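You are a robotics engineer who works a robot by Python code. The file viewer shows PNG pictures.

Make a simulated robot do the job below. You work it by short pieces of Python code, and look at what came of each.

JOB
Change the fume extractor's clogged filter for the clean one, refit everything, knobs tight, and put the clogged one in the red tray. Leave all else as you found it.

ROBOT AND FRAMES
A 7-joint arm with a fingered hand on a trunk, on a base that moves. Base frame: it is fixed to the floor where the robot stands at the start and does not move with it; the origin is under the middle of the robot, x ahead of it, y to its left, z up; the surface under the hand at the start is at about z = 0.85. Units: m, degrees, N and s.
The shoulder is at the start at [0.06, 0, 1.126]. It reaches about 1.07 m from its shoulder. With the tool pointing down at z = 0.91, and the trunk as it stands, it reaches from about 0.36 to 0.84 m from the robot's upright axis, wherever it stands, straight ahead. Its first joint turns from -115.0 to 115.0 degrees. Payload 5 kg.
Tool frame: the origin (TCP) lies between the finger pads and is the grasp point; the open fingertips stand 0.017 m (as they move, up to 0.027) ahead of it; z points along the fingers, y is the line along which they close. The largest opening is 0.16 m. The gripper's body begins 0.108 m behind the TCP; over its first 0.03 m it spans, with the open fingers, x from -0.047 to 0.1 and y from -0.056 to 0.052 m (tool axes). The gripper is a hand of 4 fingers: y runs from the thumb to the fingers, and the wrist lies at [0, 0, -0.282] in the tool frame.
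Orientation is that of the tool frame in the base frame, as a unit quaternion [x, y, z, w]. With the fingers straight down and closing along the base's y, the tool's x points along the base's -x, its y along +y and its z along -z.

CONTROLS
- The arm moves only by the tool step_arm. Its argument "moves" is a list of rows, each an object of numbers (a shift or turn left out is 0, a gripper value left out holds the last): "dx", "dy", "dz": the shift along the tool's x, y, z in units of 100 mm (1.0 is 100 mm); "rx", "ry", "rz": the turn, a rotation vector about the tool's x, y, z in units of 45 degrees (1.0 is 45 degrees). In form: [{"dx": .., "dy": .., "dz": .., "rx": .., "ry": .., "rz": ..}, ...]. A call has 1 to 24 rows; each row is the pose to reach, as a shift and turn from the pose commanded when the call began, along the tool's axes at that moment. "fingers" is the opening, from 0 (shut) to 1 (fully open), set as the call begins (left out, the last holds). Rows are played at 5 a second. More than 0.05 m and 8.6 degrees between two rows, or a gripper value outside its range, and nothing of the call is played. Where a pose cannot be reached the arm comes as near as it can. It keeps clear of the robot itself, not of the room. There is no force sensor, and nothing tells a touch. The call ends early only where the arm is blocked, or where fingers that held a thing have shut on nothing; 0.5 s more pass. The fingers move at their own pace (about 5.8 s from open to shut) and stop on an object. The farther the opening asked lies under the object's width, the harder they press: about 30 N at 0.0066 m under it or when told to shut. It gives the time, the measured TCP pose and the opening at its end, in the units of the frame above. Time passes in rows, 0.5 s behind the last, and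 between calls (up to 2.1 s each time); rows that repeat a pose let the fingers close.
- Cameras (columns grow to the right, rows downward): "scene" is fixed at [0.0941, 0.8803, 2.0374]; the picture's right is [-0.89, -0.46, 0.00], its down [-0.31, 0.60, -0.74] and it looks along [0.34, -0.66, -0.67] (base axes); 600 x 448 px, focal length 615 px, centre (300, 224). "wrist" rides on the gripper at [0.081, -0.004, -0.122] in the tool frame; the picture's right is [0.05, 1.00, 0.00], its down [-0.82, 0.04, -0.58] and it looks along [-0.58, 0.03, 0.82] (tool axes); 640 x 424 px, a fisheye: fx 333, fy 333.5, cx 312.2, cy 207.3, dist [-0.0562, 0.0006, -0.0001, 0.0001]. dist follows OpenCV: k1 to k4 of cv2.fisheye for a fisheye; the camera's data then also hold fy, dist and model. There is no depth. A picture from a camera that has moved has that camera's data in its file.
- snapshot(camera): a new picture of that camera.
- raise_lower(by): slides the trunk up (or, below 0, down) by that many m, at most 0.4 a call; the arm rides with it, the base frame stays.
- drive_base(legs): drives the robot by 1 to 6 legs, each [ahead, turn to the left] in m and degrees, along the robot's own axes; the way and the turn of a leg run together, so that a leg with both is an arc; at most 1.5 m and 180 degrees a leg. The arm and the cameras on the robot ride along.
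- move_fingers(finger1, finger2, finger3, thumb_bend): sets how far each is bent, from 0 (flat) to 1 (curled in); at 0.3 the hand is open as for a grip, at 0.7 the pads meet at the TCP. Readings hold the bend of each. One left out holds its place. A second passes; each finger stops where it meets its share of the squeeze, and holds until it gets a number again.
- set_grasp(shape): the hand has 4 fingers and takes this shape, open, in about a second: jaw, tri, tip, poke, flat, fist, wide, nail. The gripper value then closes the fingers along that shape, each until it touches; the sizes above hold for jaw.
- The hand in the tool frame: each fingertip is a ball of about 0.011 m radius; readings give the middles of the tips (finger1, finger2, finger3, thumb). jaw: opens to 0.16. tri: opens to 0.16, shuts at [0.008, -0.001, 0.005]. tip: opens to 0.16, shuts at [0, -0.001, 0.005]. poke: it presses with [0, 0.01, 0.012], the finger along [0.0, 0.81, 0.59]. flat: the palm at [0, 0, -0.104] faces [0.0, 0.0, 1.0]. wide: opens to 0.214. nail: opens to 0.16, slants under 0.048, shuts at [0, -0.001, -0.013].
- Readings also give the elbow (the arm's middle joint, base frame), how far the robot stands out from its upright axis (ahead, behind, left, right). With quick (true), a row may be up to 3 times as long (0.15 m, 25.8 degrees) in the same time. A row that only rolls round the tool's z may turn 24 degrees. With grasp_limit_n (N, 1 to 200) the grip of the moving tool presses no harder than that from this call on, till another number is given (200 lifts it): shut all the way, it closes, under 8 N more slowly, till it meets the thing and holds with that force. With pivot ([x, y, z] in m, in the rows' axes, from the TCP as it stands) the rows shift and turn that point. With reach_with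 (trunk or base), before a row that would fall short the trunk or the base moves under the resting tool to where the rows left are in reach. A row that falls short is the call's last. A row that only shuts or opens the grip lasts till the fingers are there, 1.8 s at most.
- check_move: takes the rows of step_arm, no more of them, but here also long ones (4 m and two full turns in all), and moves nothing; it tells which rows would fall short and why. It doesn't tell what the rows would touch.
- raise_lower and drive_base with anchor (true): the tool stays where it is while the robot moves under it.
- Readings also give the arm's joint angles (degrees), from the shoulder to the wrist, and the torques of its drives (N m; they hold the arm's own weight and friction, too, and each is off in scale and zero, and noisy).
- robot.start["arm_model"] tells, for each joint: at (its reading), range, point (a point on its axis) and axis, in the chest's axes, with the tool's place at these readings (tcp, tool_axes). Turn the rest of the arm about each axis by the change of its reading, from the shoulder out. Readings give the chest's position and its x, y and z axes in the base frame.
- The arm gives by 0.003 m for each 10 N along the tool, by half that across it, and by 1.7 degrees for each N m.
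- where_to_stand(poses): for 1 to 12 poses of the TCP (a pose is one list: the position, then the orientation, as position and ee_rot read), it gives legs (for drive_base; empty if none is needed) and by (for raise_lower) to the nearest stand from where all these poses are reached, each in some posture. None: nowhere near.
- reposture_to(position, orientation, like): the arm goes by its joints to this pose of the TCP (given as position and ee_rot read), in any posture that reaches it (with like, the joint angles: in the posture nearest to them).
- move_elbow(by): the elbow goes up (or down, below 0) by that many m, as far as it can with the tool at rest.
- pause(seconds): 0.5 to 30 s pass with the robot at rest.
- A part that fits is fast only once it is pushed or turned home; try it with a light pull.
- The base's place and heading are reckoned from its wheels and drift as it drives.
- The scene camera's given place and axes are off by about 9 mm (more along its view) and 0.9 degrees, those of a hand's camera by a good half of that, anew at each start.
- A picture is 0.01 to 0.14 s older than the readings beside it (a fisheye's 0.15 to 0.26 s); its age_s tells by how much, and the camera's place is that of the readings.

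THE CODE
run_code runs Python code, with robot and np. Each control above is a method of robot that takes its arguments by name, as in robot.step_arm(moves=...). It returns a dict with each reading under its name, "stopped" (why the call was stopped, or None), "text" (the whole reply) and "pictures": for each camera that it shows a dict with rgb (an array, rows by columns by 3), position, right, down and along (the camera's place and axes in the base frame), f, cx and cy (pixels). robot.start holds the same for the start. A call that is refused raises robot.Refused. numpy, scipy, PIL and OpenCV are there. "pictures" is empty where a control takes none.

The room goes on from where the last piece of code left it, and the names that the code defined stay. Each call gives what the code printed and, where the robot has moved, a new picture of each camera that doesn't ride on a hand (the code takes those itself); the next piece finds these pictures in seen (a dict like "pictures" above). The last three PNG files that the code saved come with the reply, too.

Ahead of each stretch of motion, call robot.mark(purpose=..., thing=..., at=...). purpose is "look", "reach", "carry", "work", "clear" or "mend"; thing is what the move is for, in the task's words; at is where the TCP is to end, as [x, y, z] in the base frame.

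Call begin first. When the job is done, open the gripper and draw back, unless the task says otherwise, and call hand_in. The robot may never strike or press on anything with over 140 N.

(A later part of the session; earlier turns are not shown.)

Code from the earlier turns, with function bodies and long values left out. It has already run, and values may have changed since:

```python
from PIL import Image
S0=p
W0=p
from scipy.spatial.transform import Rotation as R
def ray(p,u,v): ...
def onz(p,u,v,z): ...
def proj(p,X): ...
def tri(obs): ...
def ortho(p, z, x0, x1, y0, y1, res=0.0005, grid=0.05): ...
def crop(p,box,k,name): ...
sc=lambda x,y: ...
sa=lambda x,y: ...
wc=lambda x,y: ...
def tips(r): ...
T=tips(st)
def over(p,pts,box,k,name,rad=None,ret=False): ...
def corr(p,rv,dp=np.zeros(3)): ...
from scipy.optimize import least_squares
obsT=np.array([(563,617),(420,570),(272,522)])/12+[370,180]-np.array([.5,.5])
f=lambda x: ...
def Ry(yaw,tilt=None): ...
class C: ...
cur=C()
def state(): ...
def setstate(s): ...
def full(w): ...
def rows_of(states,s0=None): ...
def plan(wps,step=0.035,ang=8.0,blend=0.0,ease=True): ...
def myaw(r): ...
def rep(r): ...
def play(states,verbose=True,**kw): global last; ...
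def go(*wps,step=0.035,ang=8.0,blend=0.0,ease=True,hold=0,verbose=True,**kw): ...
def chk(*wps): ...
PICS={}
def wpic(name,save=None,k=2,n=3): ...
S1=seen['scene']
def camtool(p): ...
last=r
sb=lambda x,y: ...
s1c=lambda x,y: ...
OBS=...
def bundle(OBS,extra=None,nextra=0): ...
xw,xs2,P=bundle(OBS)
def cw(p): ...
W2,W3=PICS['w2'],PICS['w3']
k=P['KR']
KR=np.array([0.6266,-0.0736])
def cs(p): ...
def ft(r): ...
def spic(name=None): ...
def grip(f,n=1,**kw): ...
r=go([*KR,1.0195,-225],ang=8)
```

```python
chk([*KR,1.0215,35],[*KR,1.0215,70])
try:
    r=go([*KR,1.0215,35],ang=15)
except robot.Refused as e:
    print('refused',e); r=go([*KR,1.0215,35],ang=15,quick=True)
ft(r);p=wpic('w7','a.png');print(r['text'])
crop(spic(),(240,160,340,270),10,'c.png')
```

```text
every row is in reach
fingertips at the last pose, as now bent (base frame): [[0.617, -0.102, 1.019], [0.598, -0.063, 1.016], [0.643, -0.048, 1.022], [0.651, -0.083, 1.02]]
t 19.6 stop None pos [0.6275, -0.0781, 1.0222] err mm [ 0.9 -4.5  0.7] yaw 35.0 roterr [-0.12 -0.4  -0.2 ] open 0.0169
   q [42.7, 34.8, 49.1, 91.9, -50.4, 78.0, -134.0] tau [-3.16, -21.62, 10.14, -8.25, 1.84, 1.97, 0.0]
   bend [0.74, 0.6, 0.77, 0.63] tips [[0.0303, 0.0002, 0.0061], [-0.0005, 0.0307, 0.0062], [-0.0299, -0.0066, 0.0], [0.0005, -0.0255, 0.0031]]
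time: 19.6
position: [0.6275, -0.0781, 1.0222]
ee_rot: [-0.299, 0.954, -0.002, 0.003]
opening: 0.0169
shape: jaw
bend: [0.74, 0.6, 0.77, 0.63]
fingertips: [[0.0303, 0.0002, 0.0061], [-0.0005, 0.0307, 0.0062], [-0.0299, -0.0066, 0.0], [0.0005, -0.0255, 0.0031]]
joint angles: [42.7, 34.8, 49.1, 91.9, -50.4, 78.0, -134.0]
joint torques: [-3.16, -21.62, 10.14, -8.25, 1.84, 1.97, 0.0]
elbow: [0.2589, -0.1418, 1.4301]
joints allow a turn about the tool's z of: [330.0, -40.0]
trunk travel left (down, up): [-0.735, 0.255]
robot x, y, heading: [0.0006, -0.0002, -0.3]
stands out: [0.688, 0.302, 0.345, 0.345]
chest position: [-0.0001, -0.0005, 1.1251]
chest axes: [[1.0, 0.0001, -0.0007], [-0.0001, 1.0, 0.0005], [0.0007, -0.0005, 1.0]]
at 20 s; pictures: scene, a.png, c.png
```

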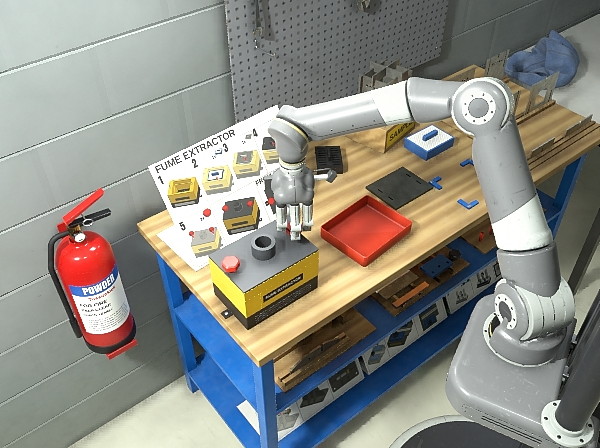

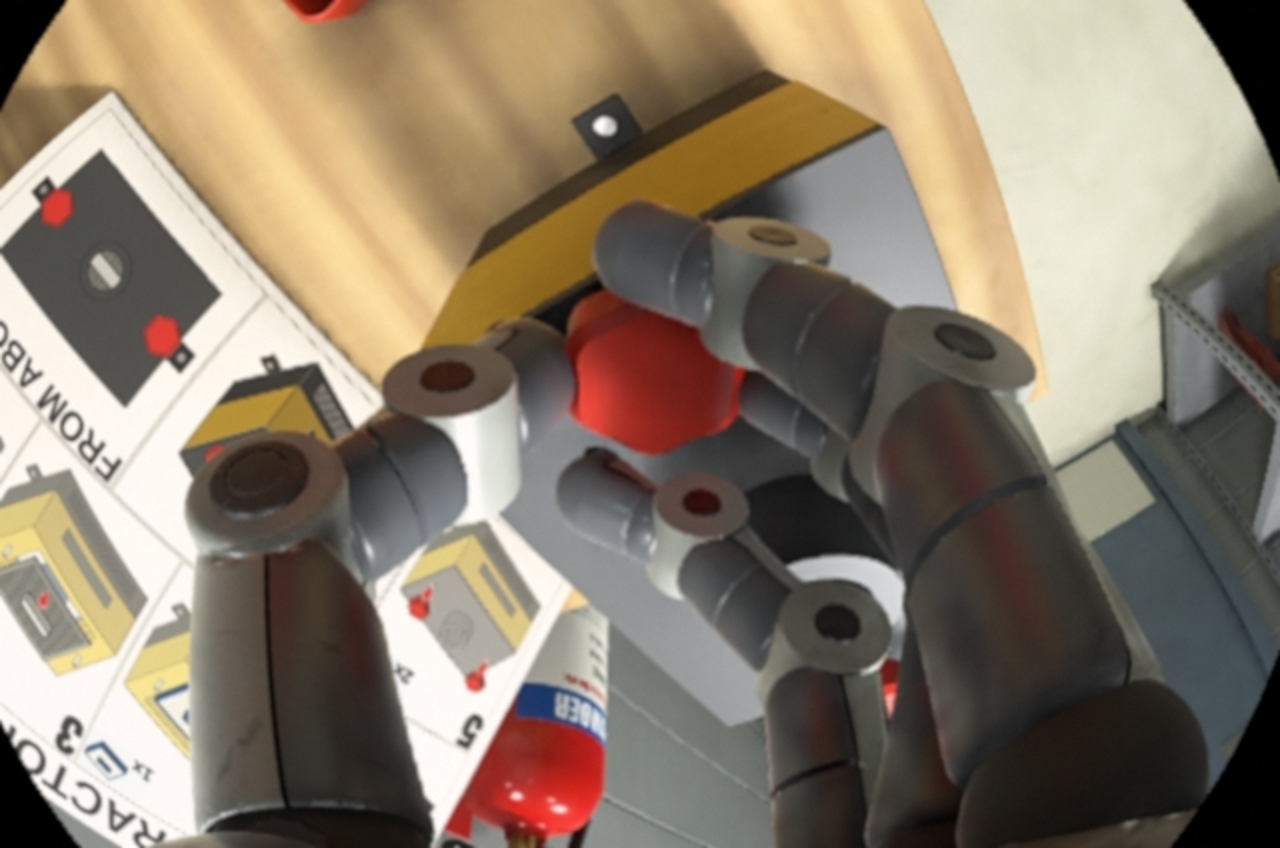

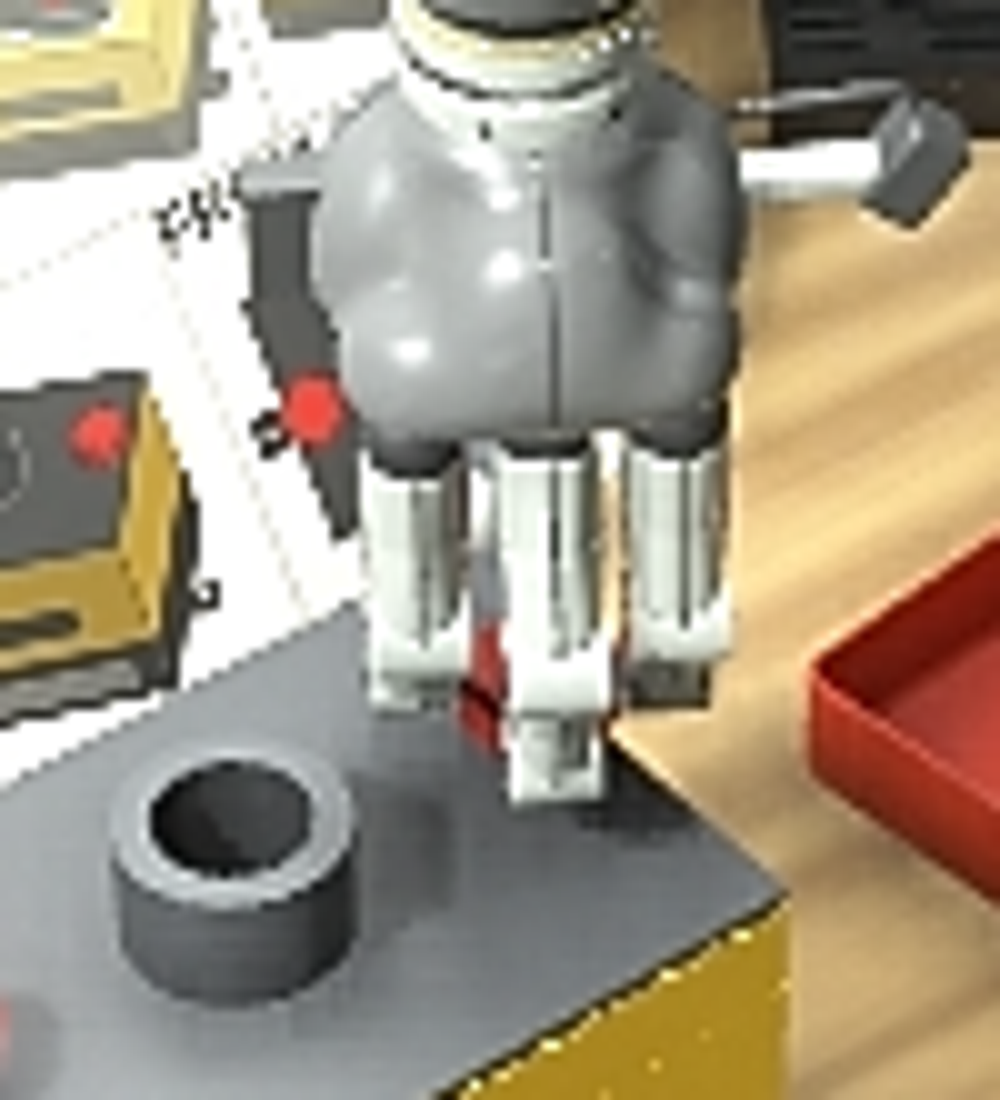

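```python
AM=robot.start['arm_model']
def fk(q):
    pts=[np.array(p,float) for p in AM['point']]; ax=[np.array(a,float)/np.linalg.norm(a) for a in AM['axis']]; tcp=np.array(AM['tcp'],float); TA=np.array(AM['tool_axes'],float)
    for i in range(7):
        Q=R.from_rotvec(ax[i]*np.radians(q[i]-AM['at'][i]))
        for j in range(i+1,7): pts[j]=pts[i]+Q.apply(pts[j]-pts[i]); ax[j]=Q.apply(ax[j])
        tcp=pts[i]+Q.apply(tcp-pts[i]); TA=Q.apply(TA)
    return pts,ax,tcp,TA
def gfeat(q):
    pts,ax,tcp,TA=fk(q); up=np.array([0,0,9.81]); cols=[]
    for X,n in ((pts[3],3),(pts[5],4),(pts[4],4)):
        cols.append([ax[i]@np.cross(X-pts[i],up) if i<n else 0 for i in range(7)])
    for v in TA: cols.append([ax[i]@np.cross(v,up) for i in range(7)])
    return np.c_[np.array(cols).T,np.eye(7)]
FREE=[W0['r']]+[PICS[n]['r'] for n in ('w1','w2','w3','w4')]
def fitg():
    global GP
    w=np.array([1/.4,1/.5,1/.4,1/.4,1/.1,1/.1,1/.06])
    A=np.vstack([gfeat(r['joint angles'])*w[:,None] for r in FREE]); b=np.concatenate([np.array(r['joint torques'])*w for r in FREE])
    reg=np.diag([.05,.05,.3,10,10,10]+[1]*7); pr=np.zeros(13); pr[5]=0.2
    GP=np.linalg.lstsq(np.vstack([A,reg]),np.r_[b,reg@pr],rcond=None)[0]
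    return np.round(((A@GP-b).reshape(-1,7)/w).std(0),2)
print(fitg(),GP)
def force(r):
    # force that the hand puts on the world (base axes), and torque about base z
    q=r['joint angles']; t=np.array(r['joint torques'])-gfeat(q)@GP
    pts,ax,tcp,TA=fk(q); J=np.array([np.r_[np.cross(ax[i],tcp-pts[i]),ax[i][2]] for i in range(7)])
    w=np.array([1/.5,1/.6,1/.5,1/.5,1/.2,1/.2,1/.06])
    return np.round(np.linalg.lstsq(J*w[:,None],t*w,rcond=None)[0],2)
for n in ('w1','w2','w3','w4','w5','w6','w7'): print(n,force(PICS[n]['r']))
def rep(r):
    print('t',r['time'],'stop',r['stopped'],'pos',r['position'],'err mm',np.round((np.array(r['position'])-cur.p)*1000,1),'yaw',round(cur.yaw,1),'roterr',np.round(myaw(r),2),'open',r['opening'],'q7',r['joint angles'][6],'F',force(r))
OBS['FR'].update(w4=wc(407,119),w5=wc(413,121),w6=wc(604,16))
OBS['NL'].update(w4=wc(541,723),w5=wc(546,731),w7=wc(730,726))
OBS['NR'].update(w7=wc(886,127))
OBS['FL'].update(w6=wc(55,363))
OBS['bolt'].update(w4=wc(667,126),w5=wc(673,128),w6=wc(701,159),w7=wc(605,125))
OBS['SP'].update(w4=wc(472,613),w5=wc(477,624))
OBS['KR'].update(w4=wc(642,372))
OBS['card'].update(w7=wc(113,91))
OBS['bFR'].update(w4=wc(506,68),w5=wc(511,69))
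OBS['bNR'].update(w7=wc(767,70))
del OBS['trayNL']
xw,xs2,P=bundle(OBS)
```

```text
[0.3  0.36 0.09 0.21 0.09 0.06 0.04] [ 3.1027  3.3189 -0.023   0.002   0.0103  0.2001  0.6221  0.4278  0.0373
 -0.6086 -0.0433 -0.04   -0.0082]
w1 [0.   0.16 0.35 0.02]
w2 [ 0.13 -0.15 -0.54  0.  ]
w3 [-0.39 -0.3   0.5   0.04]
w4 [ 0.34  0.35 -0.04 -0.07]
w5 [-6.92 -0.72  0.28  0.09]
w6 [-1.65 -4.2  -1.11  0.05]
w7 [-6.59  6.86  1.63  0.01]
  res NR w1 [-1.1407 -0.6079]
  res NR w7 [-0.2228  3.6103]
  res FR w3 [-1.4615  0.3038]
  res FR w6 [ 1.83   -0.3326]
  res NL w1 [0.0425 1.0095]
  res NL w7 [131.4841 -48.7506]
  res FL s0 [2.6043 0.7539]
  res bolt w1 [ 1.4022 -0.4594]
  res bolt w6 [-4.0514  0.4568]
  res bolt w7 [-1.4193 -0.2949]
  res KR w1 [ 0.2941 -1.3238]
  res card w1 [0.1852 1.2144]
  res card w2 [ 1.191  -0.0841]
  res card w7 [  0.2259 -16.3625]
  res bNR w1 [-1.3004  0.1203]
  res bNR w7 [0.5023 2.0688]
wrist [ 0.0032 -0.0011 -0.0136 -0.0014  0.0032  0.0029] [0.0027 0.0031 0.0041 0.0009 0.0018 0.0027] 
scene [-0.0074 -0.0115 -0.0026 -0.0031  0.0008 -0.0035]
NR [ 0.55   -0.0611  0.9932] [0.0008 0.0008 0.003 ]
FR [ 0.6877 -0.12    0.993 ] [0.0009 0.0008 0.0032]
NL [0.6386 0.1398 0.9929] [0.0012 0.0019 0.0033]
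FL [0.7628 0.0841 0.9979] [0.0022 0.0037 0.0041]
bolt [ 0.6159 -0.1011  0.8508] [0.0006 0.0008 0.0037]
KR [ 0.6261 -0.0753  1.0208] [0.0006 0.0007 0.0031]
SP [0.6624 0.0096 1.0265] [0.0008 0.0011 0.0031]
KL [0.6996 0.0949 1.0219] [0.0012 0.0019 0.0034]
card [ 0.7163 -0.3568  0.857 ] [0.002  0.002  0.0037]
bNR [ 0.5513 -0.062   0.854 ] [0.0011 0.0012 0.0032]
bFR [ 0.6894 -0.1186  0.8501] [0.0011 0.001  0.004 ]
at 20 s; pictures: none, as the robot has not moved
```

```python
p=wpic('w7b'); print(p['position']-PICS['w7']['position'],p['along']-PICS['w7']['along'])
over(cw(p),np.array(list(P.values())),(0,0,640,424),2,'a.png')
s=spic()
d=np.abs(s['rgb'].astype(int)-S0['rgb'].astype(int)).astype(np.uint8)
Image.fromarray(d).resize((1200,896)).save('b.png')
```

```text
[0. 0. 0.] [0. 0. 0.]
at 20 s; pictures: a.png, b.png
```

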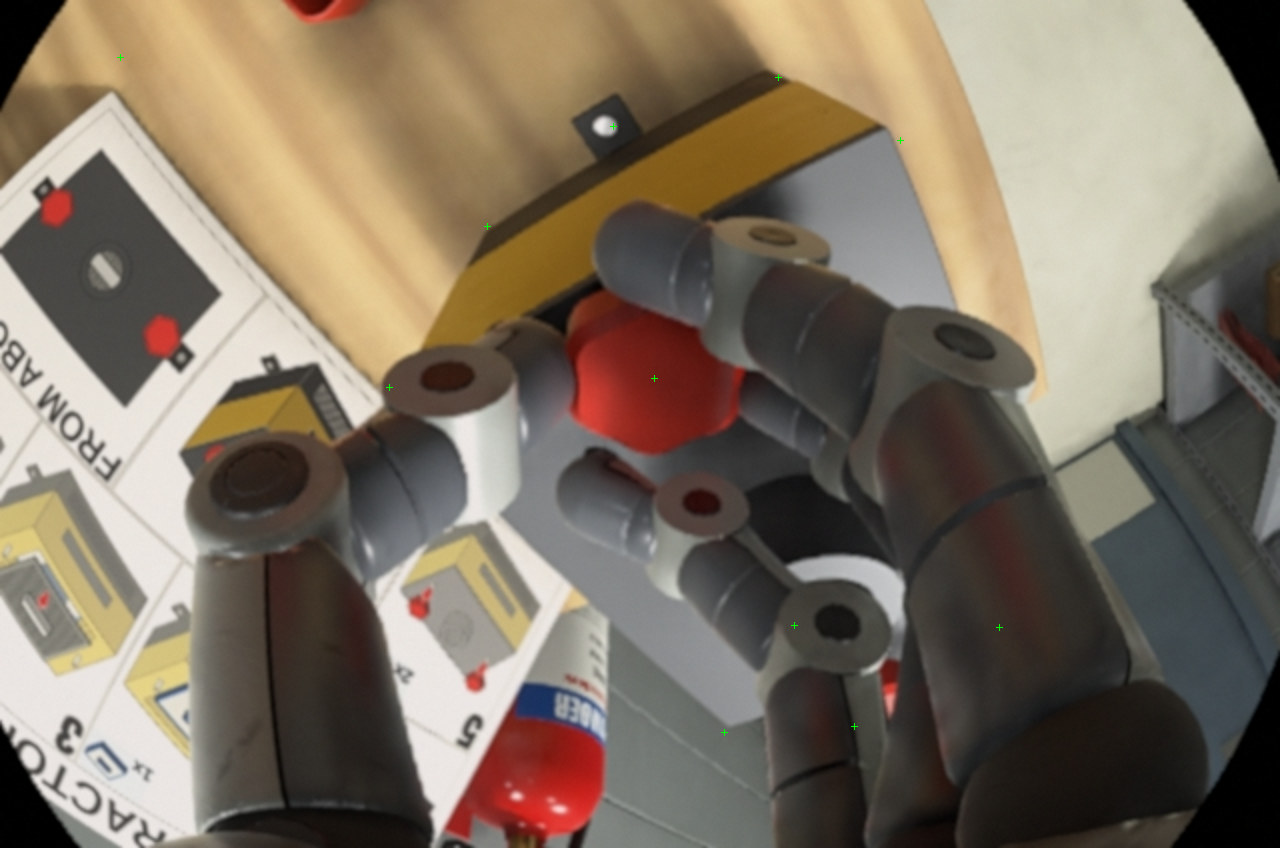

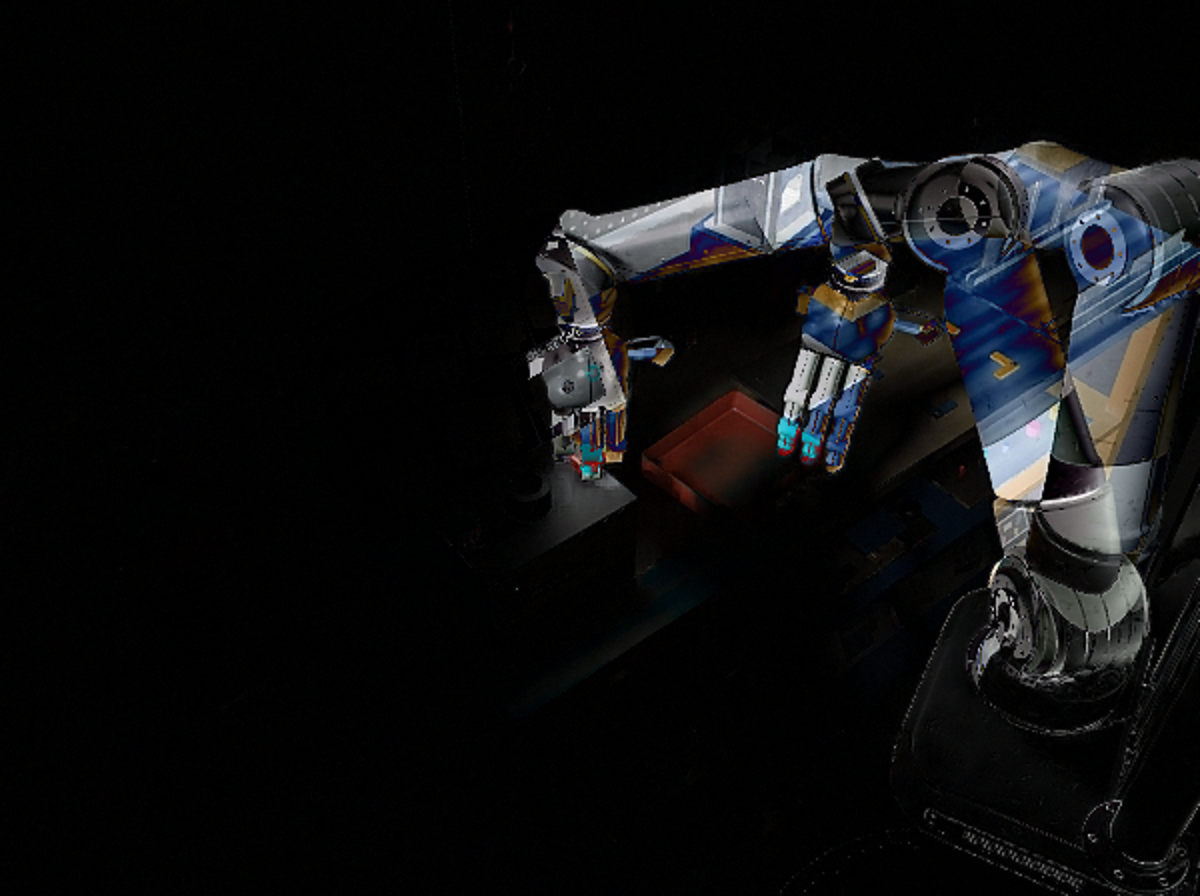

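```python
OBS['FL']['w7']=OBS['NL'].pop('w7'); OBS['bFR']['w7']=wc(487,228)
O1={n:{k:v for k,v in o.items() if k not in('w5','w6','w7')} for n,o in OBS.items()}
xw,xs2,P=bundle(O1); P['FL']=P['FR']+P['NL']-P['NR']
def pnp(name,obs=None):
    p=cw(PICS[name]); tcp=np.array(PICS[name]['r']['position'])
    ob=obs or [(P[n],o[name]) for n,o in OBS.items() if name in o and n in P]
    def cam(x):
        Q=R.from_rotvec(x[:3]); q=dict(p)
        for k in('right','down','along'): q[k]=Q.apply(p[k])
        q['position']=tcp+Q.apply(p['position']-tcp)+x[3:]; return q
    f=lambda x:np.r_[np.ravel([proj(cam(x),X)[0]-uv for X,uv in ob])/0.7,x[:3]/0.03,x[3:]/0.005]
    s=least_squares(f,np.zeros(6),x_scale=0.001)
    print(name,'rot',np.degrees(s.x[:3]),'mm',s.x[3:]*1000,'res',np.round(s.fun[:-6]*.7,1))
for n in('w0','w1','w2','w3','w4','w5','w6','w7'): pnp(n)
for n in('w4','w5','w6','w7'): print(camtool(PICS[n]),PICS[n]['age_s'])
```

```text
res NL w3 [ 1.0334 -0.0764]
  res KR w1 [ 0.3568 -1.6509]
wrist [ 0.0022  0.0036 -0.0145 -0.0035  0.0038  0.0011] [0.0029 0.0031 0.004  0.0009 0.0017 0.0024] 
scene [-0.0069 -0.0123 -0.0007 -0.0027  0.0012 -0.0098]
NR [ 0.5506 -0.0602  0.9946] [0.0006 0.0007 0.0029]
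FR [ 0.688  -0.1197  0.9943] [0.0009 0.0008 0.0029]
NL [0.6383 0.1421 0.9933] [0.0013 0.0018 0.003 ]
bolt [ 0.6159 -0.1008  0.8523] [0.0007 0.0008 0.0035]
KR [ 0.6265 -0.0746  1.0214] [0.0006 0.0007 0.0029]
SP [0.6627 0.0106 1.0274] [0.0009 0.0011 0.0029]
KL [0.6999 0.0963 1.0229] [0.0013 0.0019 0.0031]
card [ 0.7165 -0.3563  0.8577] [0.0017 0.002  0.0036]
bNR [ 0.5521 -0.0599  0.8545] [0.001  0.0009 0.0031]
bFR [ 0.6895 -0.118   0.8516] [0.0012 0.001  0.0038]
w0 rot [-0.0338  0.0258 -0.1231] mm [ 0.4005  1.703  -1.4822] res [ 0.3  0.   0.   0.3  0.3 -0.2  0.1 -0.2 -0.6  0.1]
w1 rot [-0.137  -0.2971 -0.2014] mm [-1.4394 -0.065  -0.3742] res [-0.2  0.6 -0.4  0.8 -0.   0.2  0.7 -0.7  0.4 -1.1 -0.2  0.2  0.   0.4
 -0.3 -0.3]
w2 rot [-0.0037 -0.026   0.0376] mm [-0.0108 -0.4865  0.0576] res [-0.2 -0.1 -0.2 -0.2  0.3  0.2  0.1  0.1]
w3 rot [-0.039   0.2222  0.2491] mm [ 0.2309 -0.7073  0.1559] res [-0.4  0.3  0.4 -0.2 -0.1  0.1  0.7 -0.1 -0.4 -0.1 -0.4 -0.1  0.2  0.1]
w4 rot [ 0.0397 -0.0496 -0.0694] mm [0.1788 1.9647 1.3785] res [ 0.5 -0.1 -0.   0.2  0.1 -0.5 -0.5  0.1  0.2  0.2 -0.2  0.2]
w5 rot [-0.0787 -0.1626 -0.176 ] mm [-1.5971  1.4587 -2.0236] res [-0.2 -0.  -0.4 -0.   0.4 -0.2  0.4 -0.1 -0.3  0.4]
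w6 rot [-0.0149 -0.2205 -3.507 ] mm [ 0.6546  0.602  -3.3186] res [ 0.   0.1 -0.  -0.1 -0.1 -0. ]
w7 rot [ 0.266  -0.4459 -3.9954] mm [-1.3452  2.5826 -1.1959] res [-0.1 -0.4 -0.7 -1.   0.1  0.1 -0.4 -0.6  1.  -0.7  0.   2.6]
(array([ 0.0817, -0.0037, -0.1219]), array([0.0511, 0.9986, 0.0006]), array([-0.5766,  0.029 ,  0.8164])) 0.221
(array([ 0.0798, -0.0062, -0.1233]), array([0.0526, 0.9987, 0.0021]), array([-0.5764,  0.0287,  0.8166])) 0.214
(array([ 0.0801, -0.0042, -0.1236]), array([0.0509, 0.9987, 0.    ]), array([-0.5749,  0.0293,  0.8177])) 0.227
(array([ 0.0786, -0.0059, -0.1209]), array([ 0.0541,  0.9985, -0.0021]), array([-0.5746,  0.0329,  0.8177])) 0.219
at 20 s; pictures: none, as the robot has not moved
```

```python
robot.mark(purpose='work',thing='right knob',at=[*KR,1.025])
r=go([*KR,1.025,35],step=0.002,ease=False)
ft(r);p=wpic('w8','a.png')
```

```text
t 20.1 stop None pos [0.6272, -0.0781, 1.0227] err mm [ 0.6 -4.5 -2.3] yaw 35.0 roterr [-0.04 -0.25 -0.2 ] open 0.0167 q7 -134.1 F [-8.84  5.75  8.68  0.06]
   bend [0.73, 0.6, 0.77, 0.63] tips [[0.0303, 0.0002, 0.0061], [-0.0005, 0.0309, 0.0072], [-0.0299, -0.0066, 0.0], [0.0005, -0.0255, 0.0031]]
at 20 s; pictures: scene, a.png
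```

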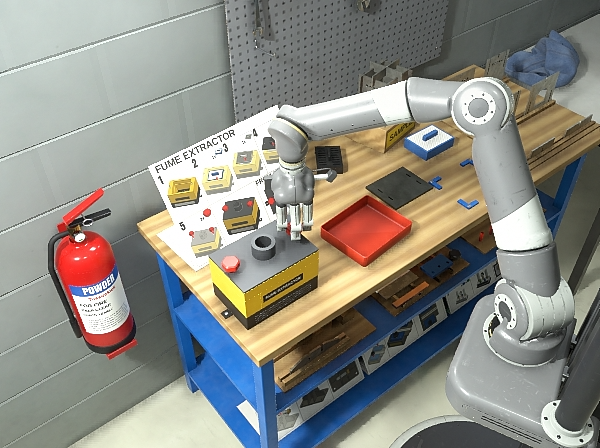

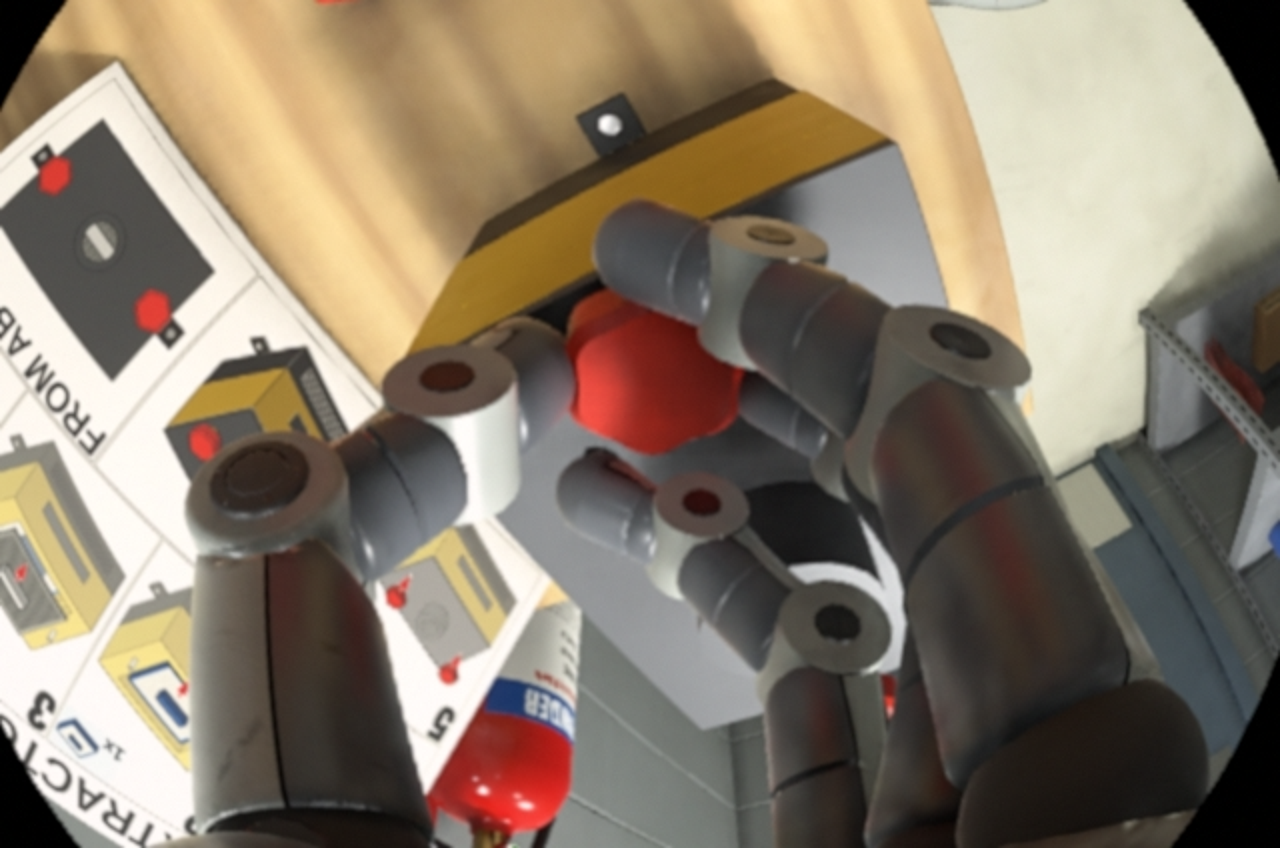

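```python
robot.mark(purpose='work',thing='right knob',at=[*KR,1.0215])
r=go([*KR,1.022,35],ease=False,hold=4,fingers=0.34);ft(r)
```

```text
t 21.6 stop None pos [0.6269, -0.0736, 1.0231] err mm [0.3 0.  1.1] yaw 35.0 roterr [ 0.03 -0.11 -0.09] open 0.0581 q7 -133.8 F [-0.04 -0.49  0.18 -0.04]
   bend [0.56, 0.55, 0.57, 0.55] tips [[0.0305, 0.0376, 0.0063], [-0.0002, 0.0407, 0.0064], [-0.0299, 0.0367, 0.0062], [-0.0006, -0.0419, 0.0051]]
at 22 s; pictures: scene
```

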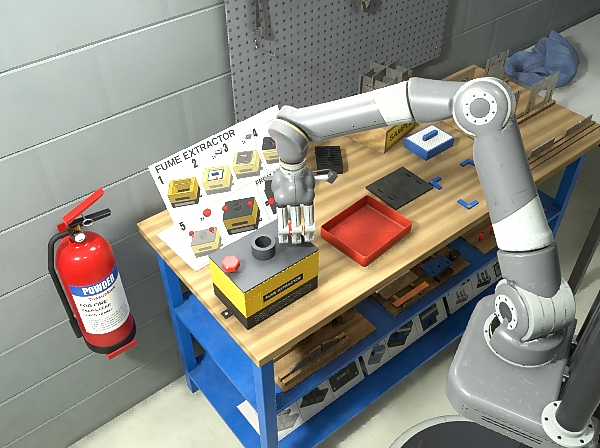

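```python
p=wpic('w9');FREE.append(p['r'])
KR=np.array([0.6264,-0.0742])
robot.mark(purpose='reach',thing='right knob',at=[*KR,1.0212])
r=go([*KR,1.045,33],[*KR,1.045,-255],[*KR,1.0212,-265],step=0.016,ang=20,blend=0.6,quick=True,fingers=0.32)
p=wpic('w10');FREE.append(p['r']);print(fitg())
def kview(names,k,z,name='a.png',h=0.035,res=0.00015):
    Image.fromarray(np.hstack([ortho(cw(PICS[n]),z,k[0]-h,k[0]+h,k[1]-h,k[1]+h,res,0.01) for n in names])).save(name)
kview(['w4','w9','w10'],KR,1.0215)
```

```text
t 25.7 stop None pos [0.6265, -0.0745, 1.0215] err mm [ 0.1 -0.3  0.3] yaw -265.0 roterr [ 0.    0.   -0.06] open 0.051 q7 145.8 F [-0.18  0.18 -0.58  0.12]
[0.28 0.41 0.13 0.22 0.08 0.07 0.06]
at 26 s; pictures: scene, a.png
```

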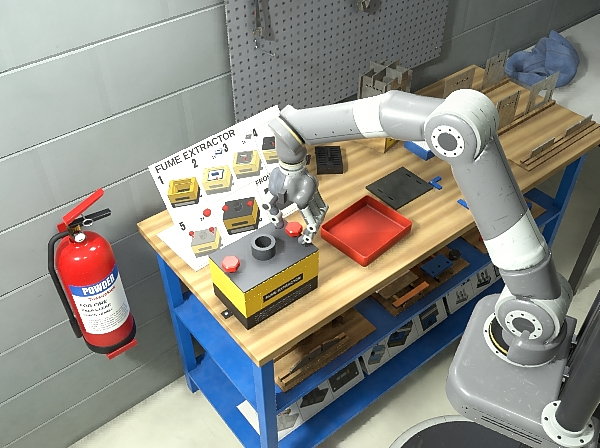

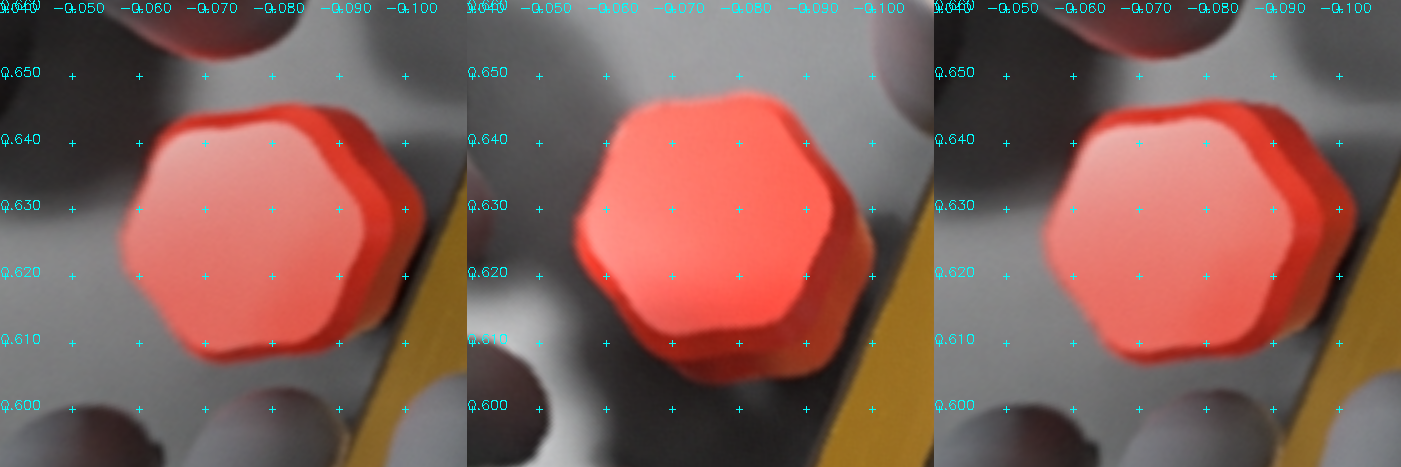

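```python
def tcp_for(K,z,yaw,off):
    o=Ry(yaw).apply([off[0],off[1],0]); return full([K[0]-o[0],K[1]-o[1],z,yaw])
def twist(K,z1,yaw1,off=(0,0.003),ang=15,hold=0,**kw):
    z0,y0=cur.p[2],cur.yaw
    n=int(np.ceil(abs(yaw1-y0)/ang+1)); w=np.ones(n); w[0]=w[-1]=.5; t=np.cumsum(w)/w.sum()
    d0=state()-tcp_for(K,z0,y0,off)
    st=[tcp_for(K,z0+(z1-z0)*a,y0+(yaw1-y0)*a,off)+d0*max(0,1-(i+1)/min(4,n)) for i,a in enumerate(t)]
    st+=[st[-1]]*hold
    try: return play(st,**kw)
    except robot.Refused as e:
        print('refused',e); return play(st,quick=True,**kw)
r=grip(0.0)
robot.mark(purpose='work',thing='right knob',at=[*KR,1.0245])
r=twist(KR,1.0245,35,hold=1);ft(r)
p=wpic('w11','a.png')
```

```text
t 28.4 stop None pos [0.6304, -0.0741, 1.0208] err mm [ 4.   0.1 -0.4] yaw -265.0 roterr [-0.01  0.16 -0.06] open 0.0206 q7 145.7 F [-9.21 -0.03  1.85  0.03]
   bend [0.74, 0.6, 0.76, 0.63] tips [[0.0295, -0.0001, 0.0015], [-0.0002, 0.0311, 0.0068], [-0.0298, -0.005, 0.0007], [-0.0008, -0.0249, 0.0037]]
t 33.3 stop None pos [0.6307, -0.0807, 1.0207] err mm [ 2.6 -4.  -3.8] yaw 35.0 roterr [ 0.25 -0.04  0.02] open 0.0166 q7 -134.0 F [-5.45  5.34  3.36  0.03]
   bend [0.74, 0.59, 0.77, 0.64] tips [[0.0299, -0.0004, 0.0042], [-0.0007, 0.033, 0.0066], [-0.03, -0.0069, -0.0001], [-0.0002, -0.0234, 0.0029]]
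at 33 s; pictures: scene, a.png
```

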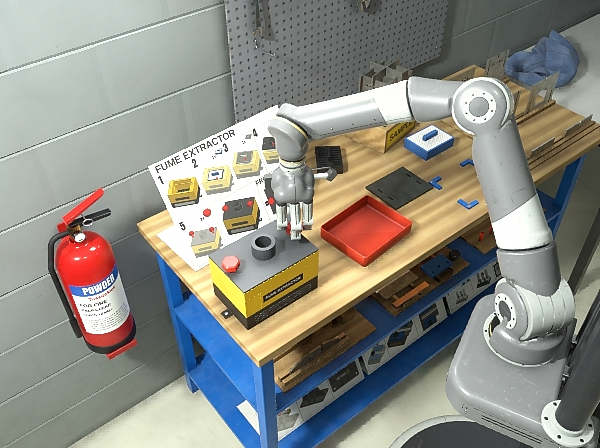

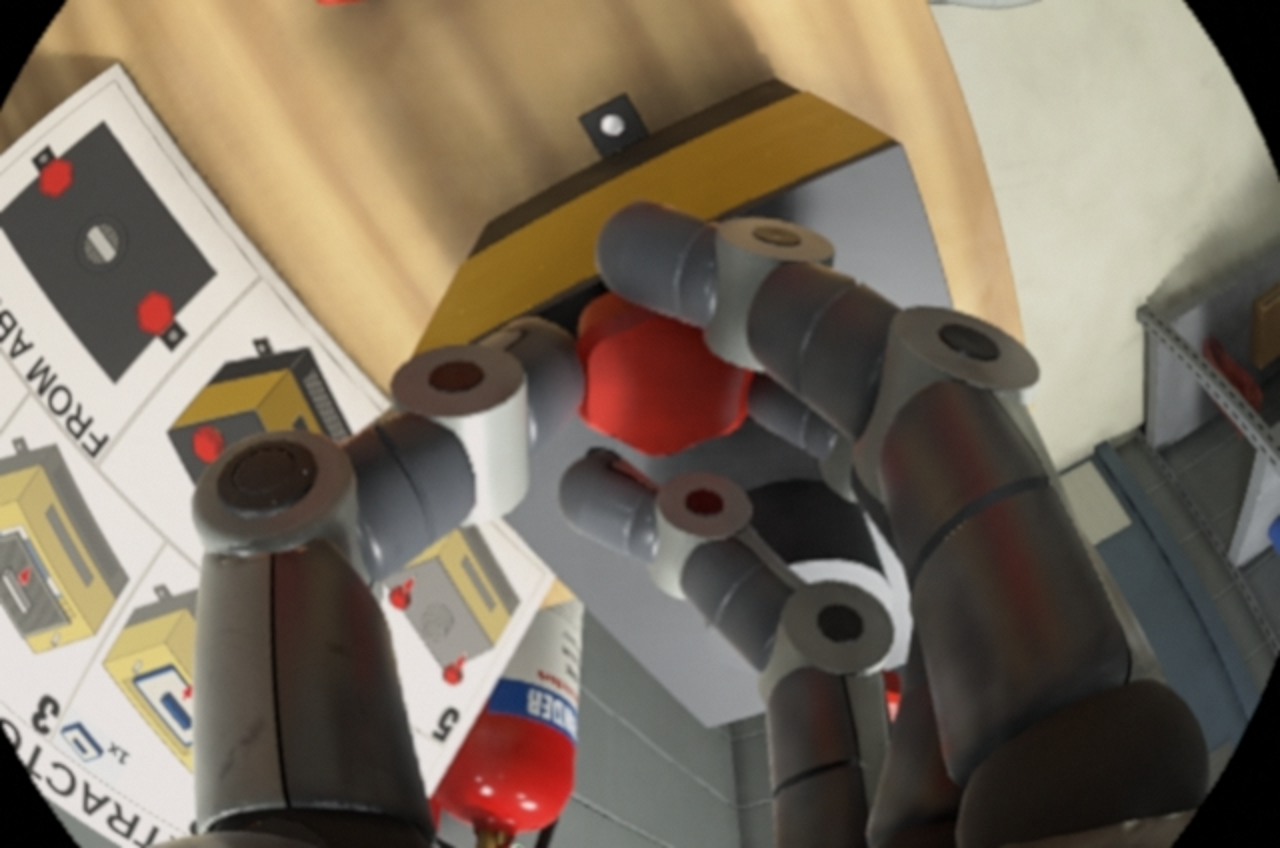

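```python
robot.mark(purpose='work',thing='right knob',at=[*KR,1.027])
r=go([*KR,1.024,35],step=0.001,ease=False,hold=2,fingers=0.18);ft(r)
p=wpic('w12','a.png')
r=go([*KR,1.027,35],step=0.0015,ease=False,hold=1);ft(r)
p=wpic('w13','b.png')
```

```text
t 35.6 stop None pos [0.6268, -0.0735, 1.0243] err mm [0.4 0.7 0.3] yaw 35.0 roterr [ 0.25 -0.04  0.02] open 0.0239 q7 -133.6 F [ 0.13  0.11  0.69 -0.01]
   bend [0.72, 0.61, 0.75, 0.6] tips [[0.0293, 0.0068, 0.004], [0.0001, 0.0263, 0.0064], [-0.0294, -0.0007, -0.0007], [0.0004, -0.0309, 0.0042]]
t 36.7 stop None pos [0.6291, -0.0744, 1.0251] err mm [ 2.7 -0.2 -1.9] yaw 35.0 roterr [ 0.36 -0.01  0.02] open 0.0238 q7 -133.8 F [ 0.75  0.05  7.62 -0.01]
   bend [0.72, 0.61, 0.75, 0.61] tips [[0.0293, 0.0068, 0.004], [-0.0003, 0.0283, 0.0072], [-0.0294, -0.0007, -0.0007], [-0.0004, -0.0299, 0.0037]]
at 37 s; pictures: scene, a.png, b.png
```

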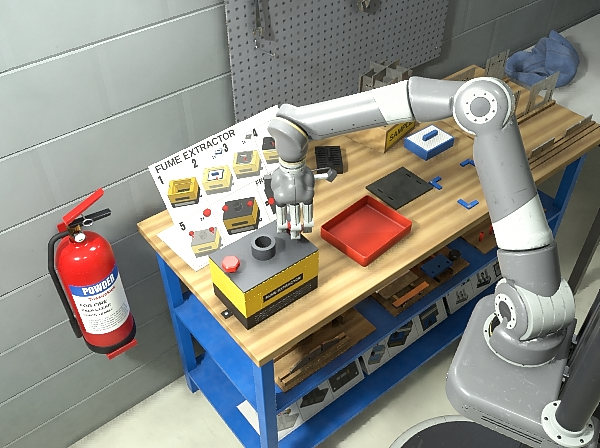

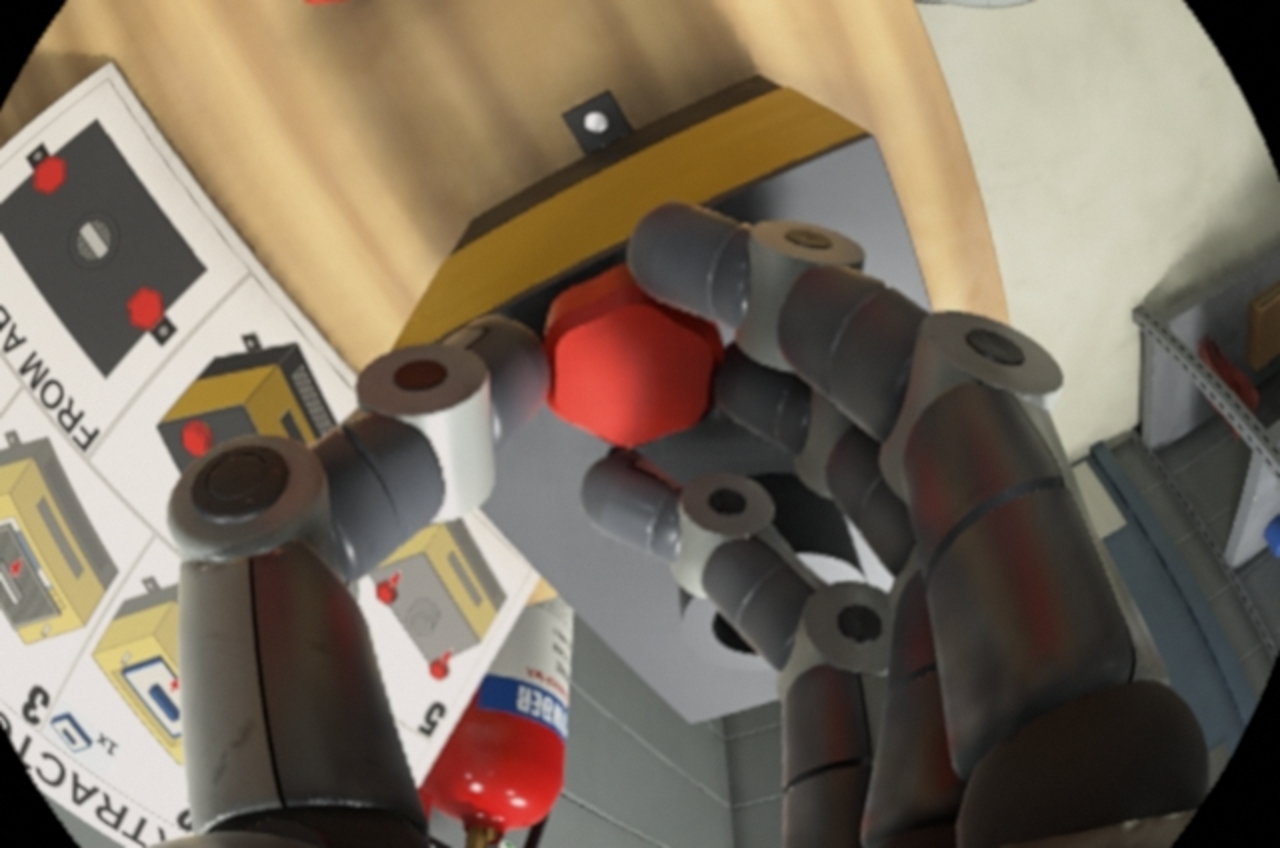

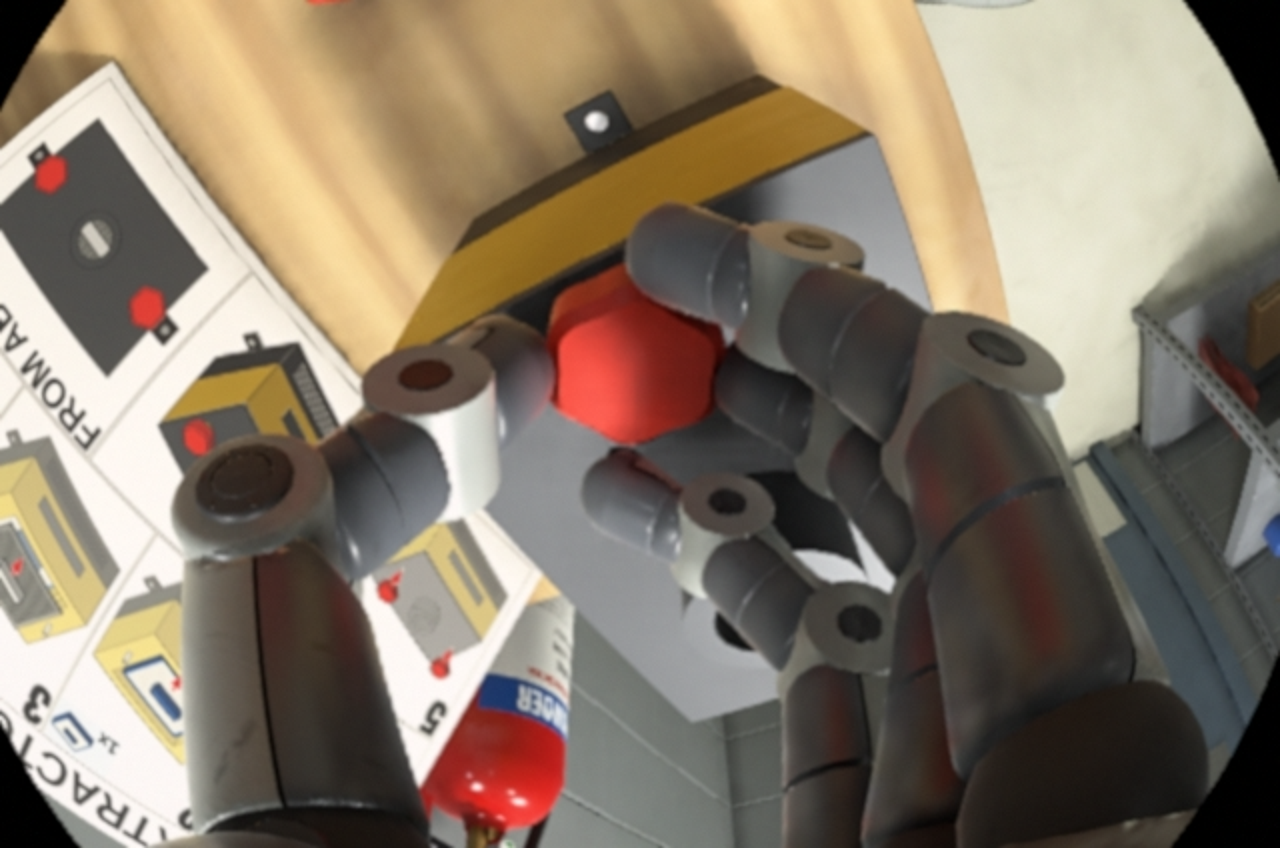

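```python
def rewind(K,z_rel,z_new,yaw_new,zc=1.046):
    r=go([*K,z_rel,cur.yaw],ease=False,hold=3,fingers=0.33)
    s=np.sign(yaw_new-cur.yaw)
    r=go([*K,zc,cur.yaw+2*s],[*K,zc,yaw_new-10*s],[*K,z_new,yaw_new],step=0.016,ang=20,blend=0.6,quick=True)
    return r
robot.mark(purpose='reach',thing='right knob',at=[*KR,1.0215])
r=rewind(KR,1.024,1.0215,-265)
p=wpic('w14');FREE.append(p['r'])
kview(['w4','w10','w14'],KR,1.0215)
```

```text
t 37.8 stop None pos [0.6275, -0.0755, 1.024] err mm [ 1.1 -1.3  0. ] yaw 35.0 roterr [ 0.14 -0.07  0.02] open 0.053 q7 -133.7 F [-0.   -0.2  -0.47 -0.04]
t 41.9 stop None pos [0.6258, -0.0745, 1.0244] err mm [-0.6 -0.3  2.9] yaw -265.0 roterr [0.   0.   0.11] open 0.0529 q7 146.9 F [ 0.74  0.47 -0.75 -0.  ]
at 42 s; pictures: scene, a.png
```

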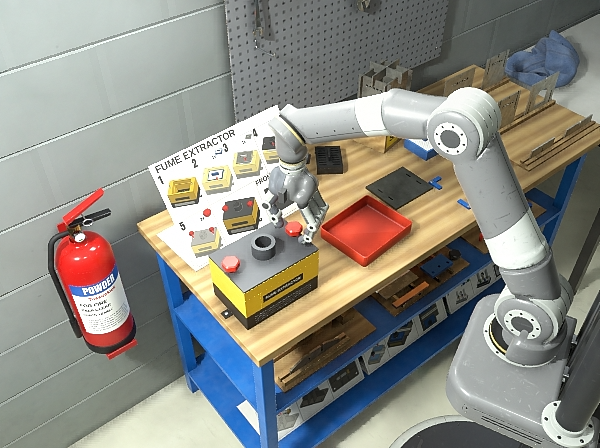

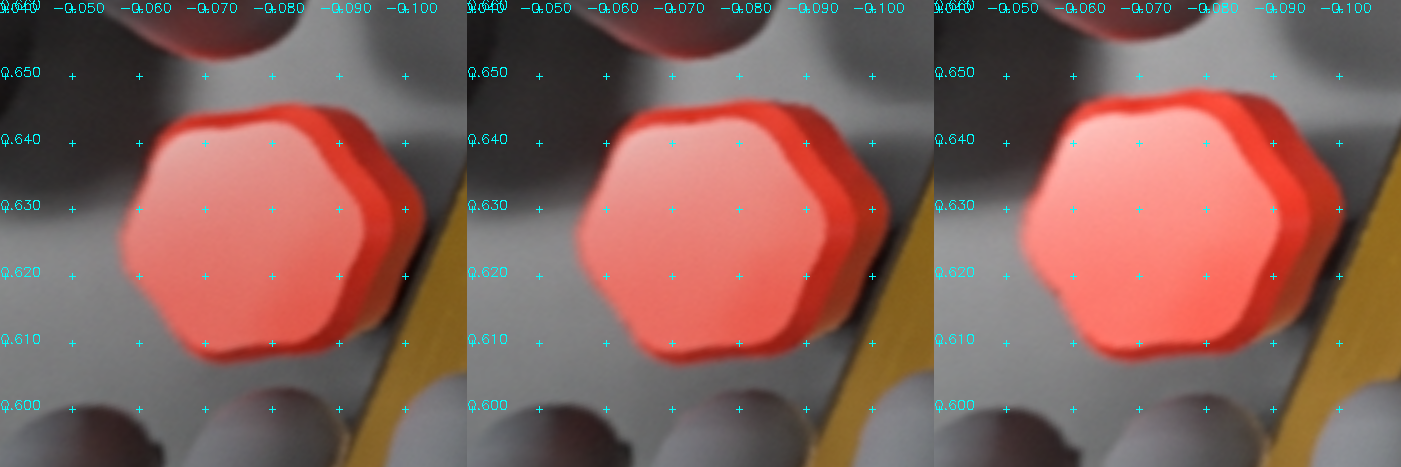

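```python
r=grip(0.17)
robot.mark(purpose='work',thing='right knob',at=[*KR,1.0255])
r=twist(KR,1.0255,35,off=(0,0),hold=1);ft(r)
p=wpic('w15','a.png')
```

```text
t 43.2 stop None pos [0.6285, -0.073, 1.0226] err mm [2.1 1.2 1.1] yaw -265.0 roterr [-0.01  0.16  0.27] open 0.0289 q7 146.7 F [-6.5  -1.06  0.78  0.02]
   bend [0.69, 0.6, 0.7, 0.63] tips [[0.0301, 0.0159, 0.0034], [-0.0007, 0.0308, 0.0077], [-0.0306, 0.0132, 0.0024], [0.0002, -0.0264, 0.0034]]
t 48.1 stop None pos [0.626, -0.0774, 1.0248] err mm [-0.4 -3.2 -0.7] yaw 35.0 roterr [-0.36  0.01  0.02] open 0.0289 q7 -132.7 F [-1.46  4.41  1.21 -0.04]
   bend [0.65, 0.61, 0.66, 0.63] tips [[0.0296, 0.0215, 0.0053], [-0.001, 0.029, 0.0073], [-0.0292, 0.019, 0.005], [0.0001, -0.0276, 0.0053]]
at 48 s; pictures: scene, a.png
```

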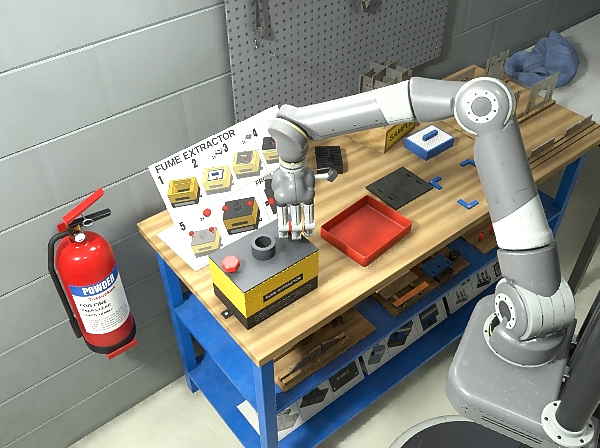

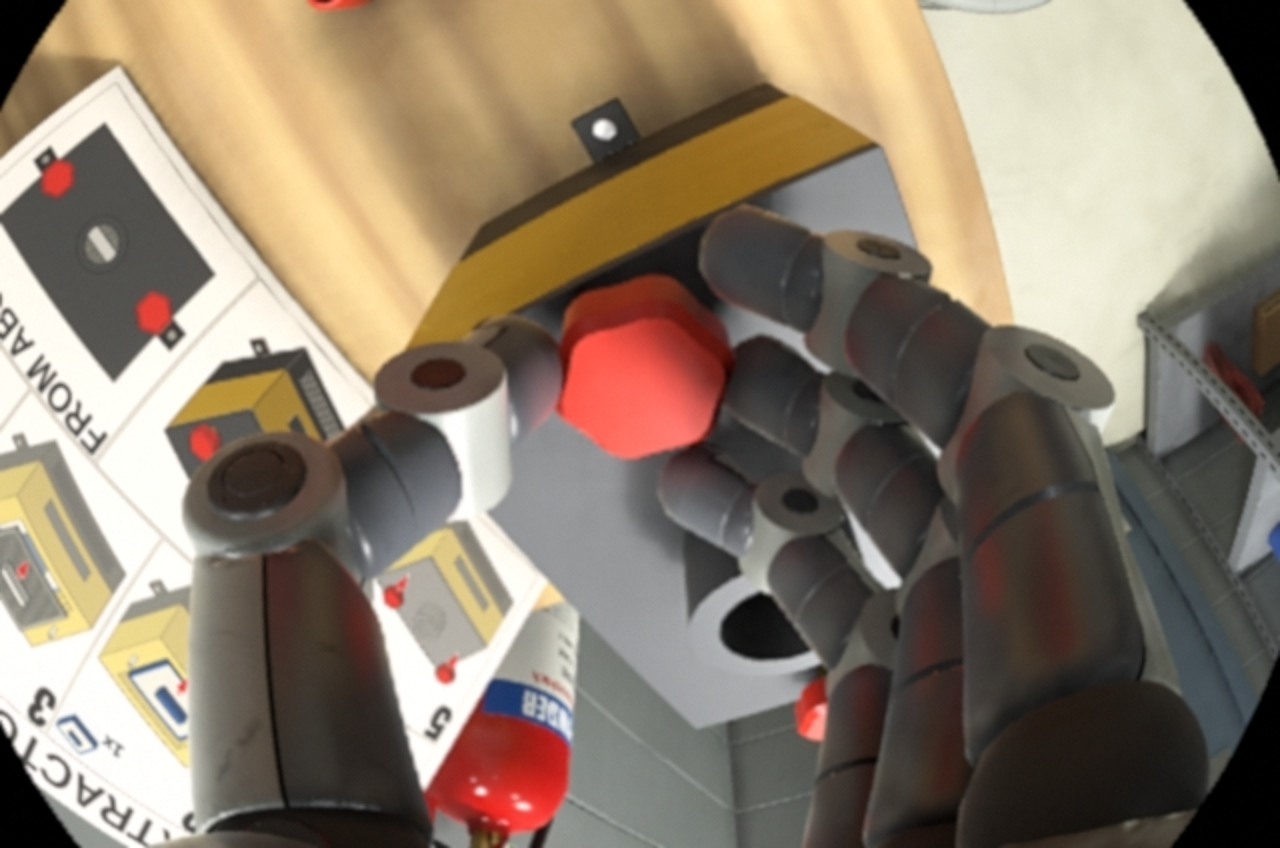

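```python
robot.mark(purpose='work',thing='right knob',at=[*KR,1.0295])
r=go([*KR,1.0295,35],step=0.002,ease=False,hold=1);ft(r)
p=wpic('w16')
Image.fromarray(np.hstack([over(PICS[n],None,(240,100,400,280),3,None,ret=True) for n in('w14','w15','w16')])).save('a.png')
```

```text
t 49.2 stop None pos [0.6259, -0.0759, 1.0261] err mm [-0.5 -1.7 -3.4] yaw 35.0 roterr [-0.29  0.15 -0.2 ] open 0.0288 q7 -133.0 F [-0.47  4.15  7.55 -0.04]
   bend [0.64, 0.61, 0.66, 0.63] tips [[0.03, 0.0229, 0.0046], [-0.001, 0.029, 0.0073], [-0.0294, 0.0198, 0.005], [0.0009, -0.0281, 0.0047]]
at 49 s; pictures: scene, a.png
```

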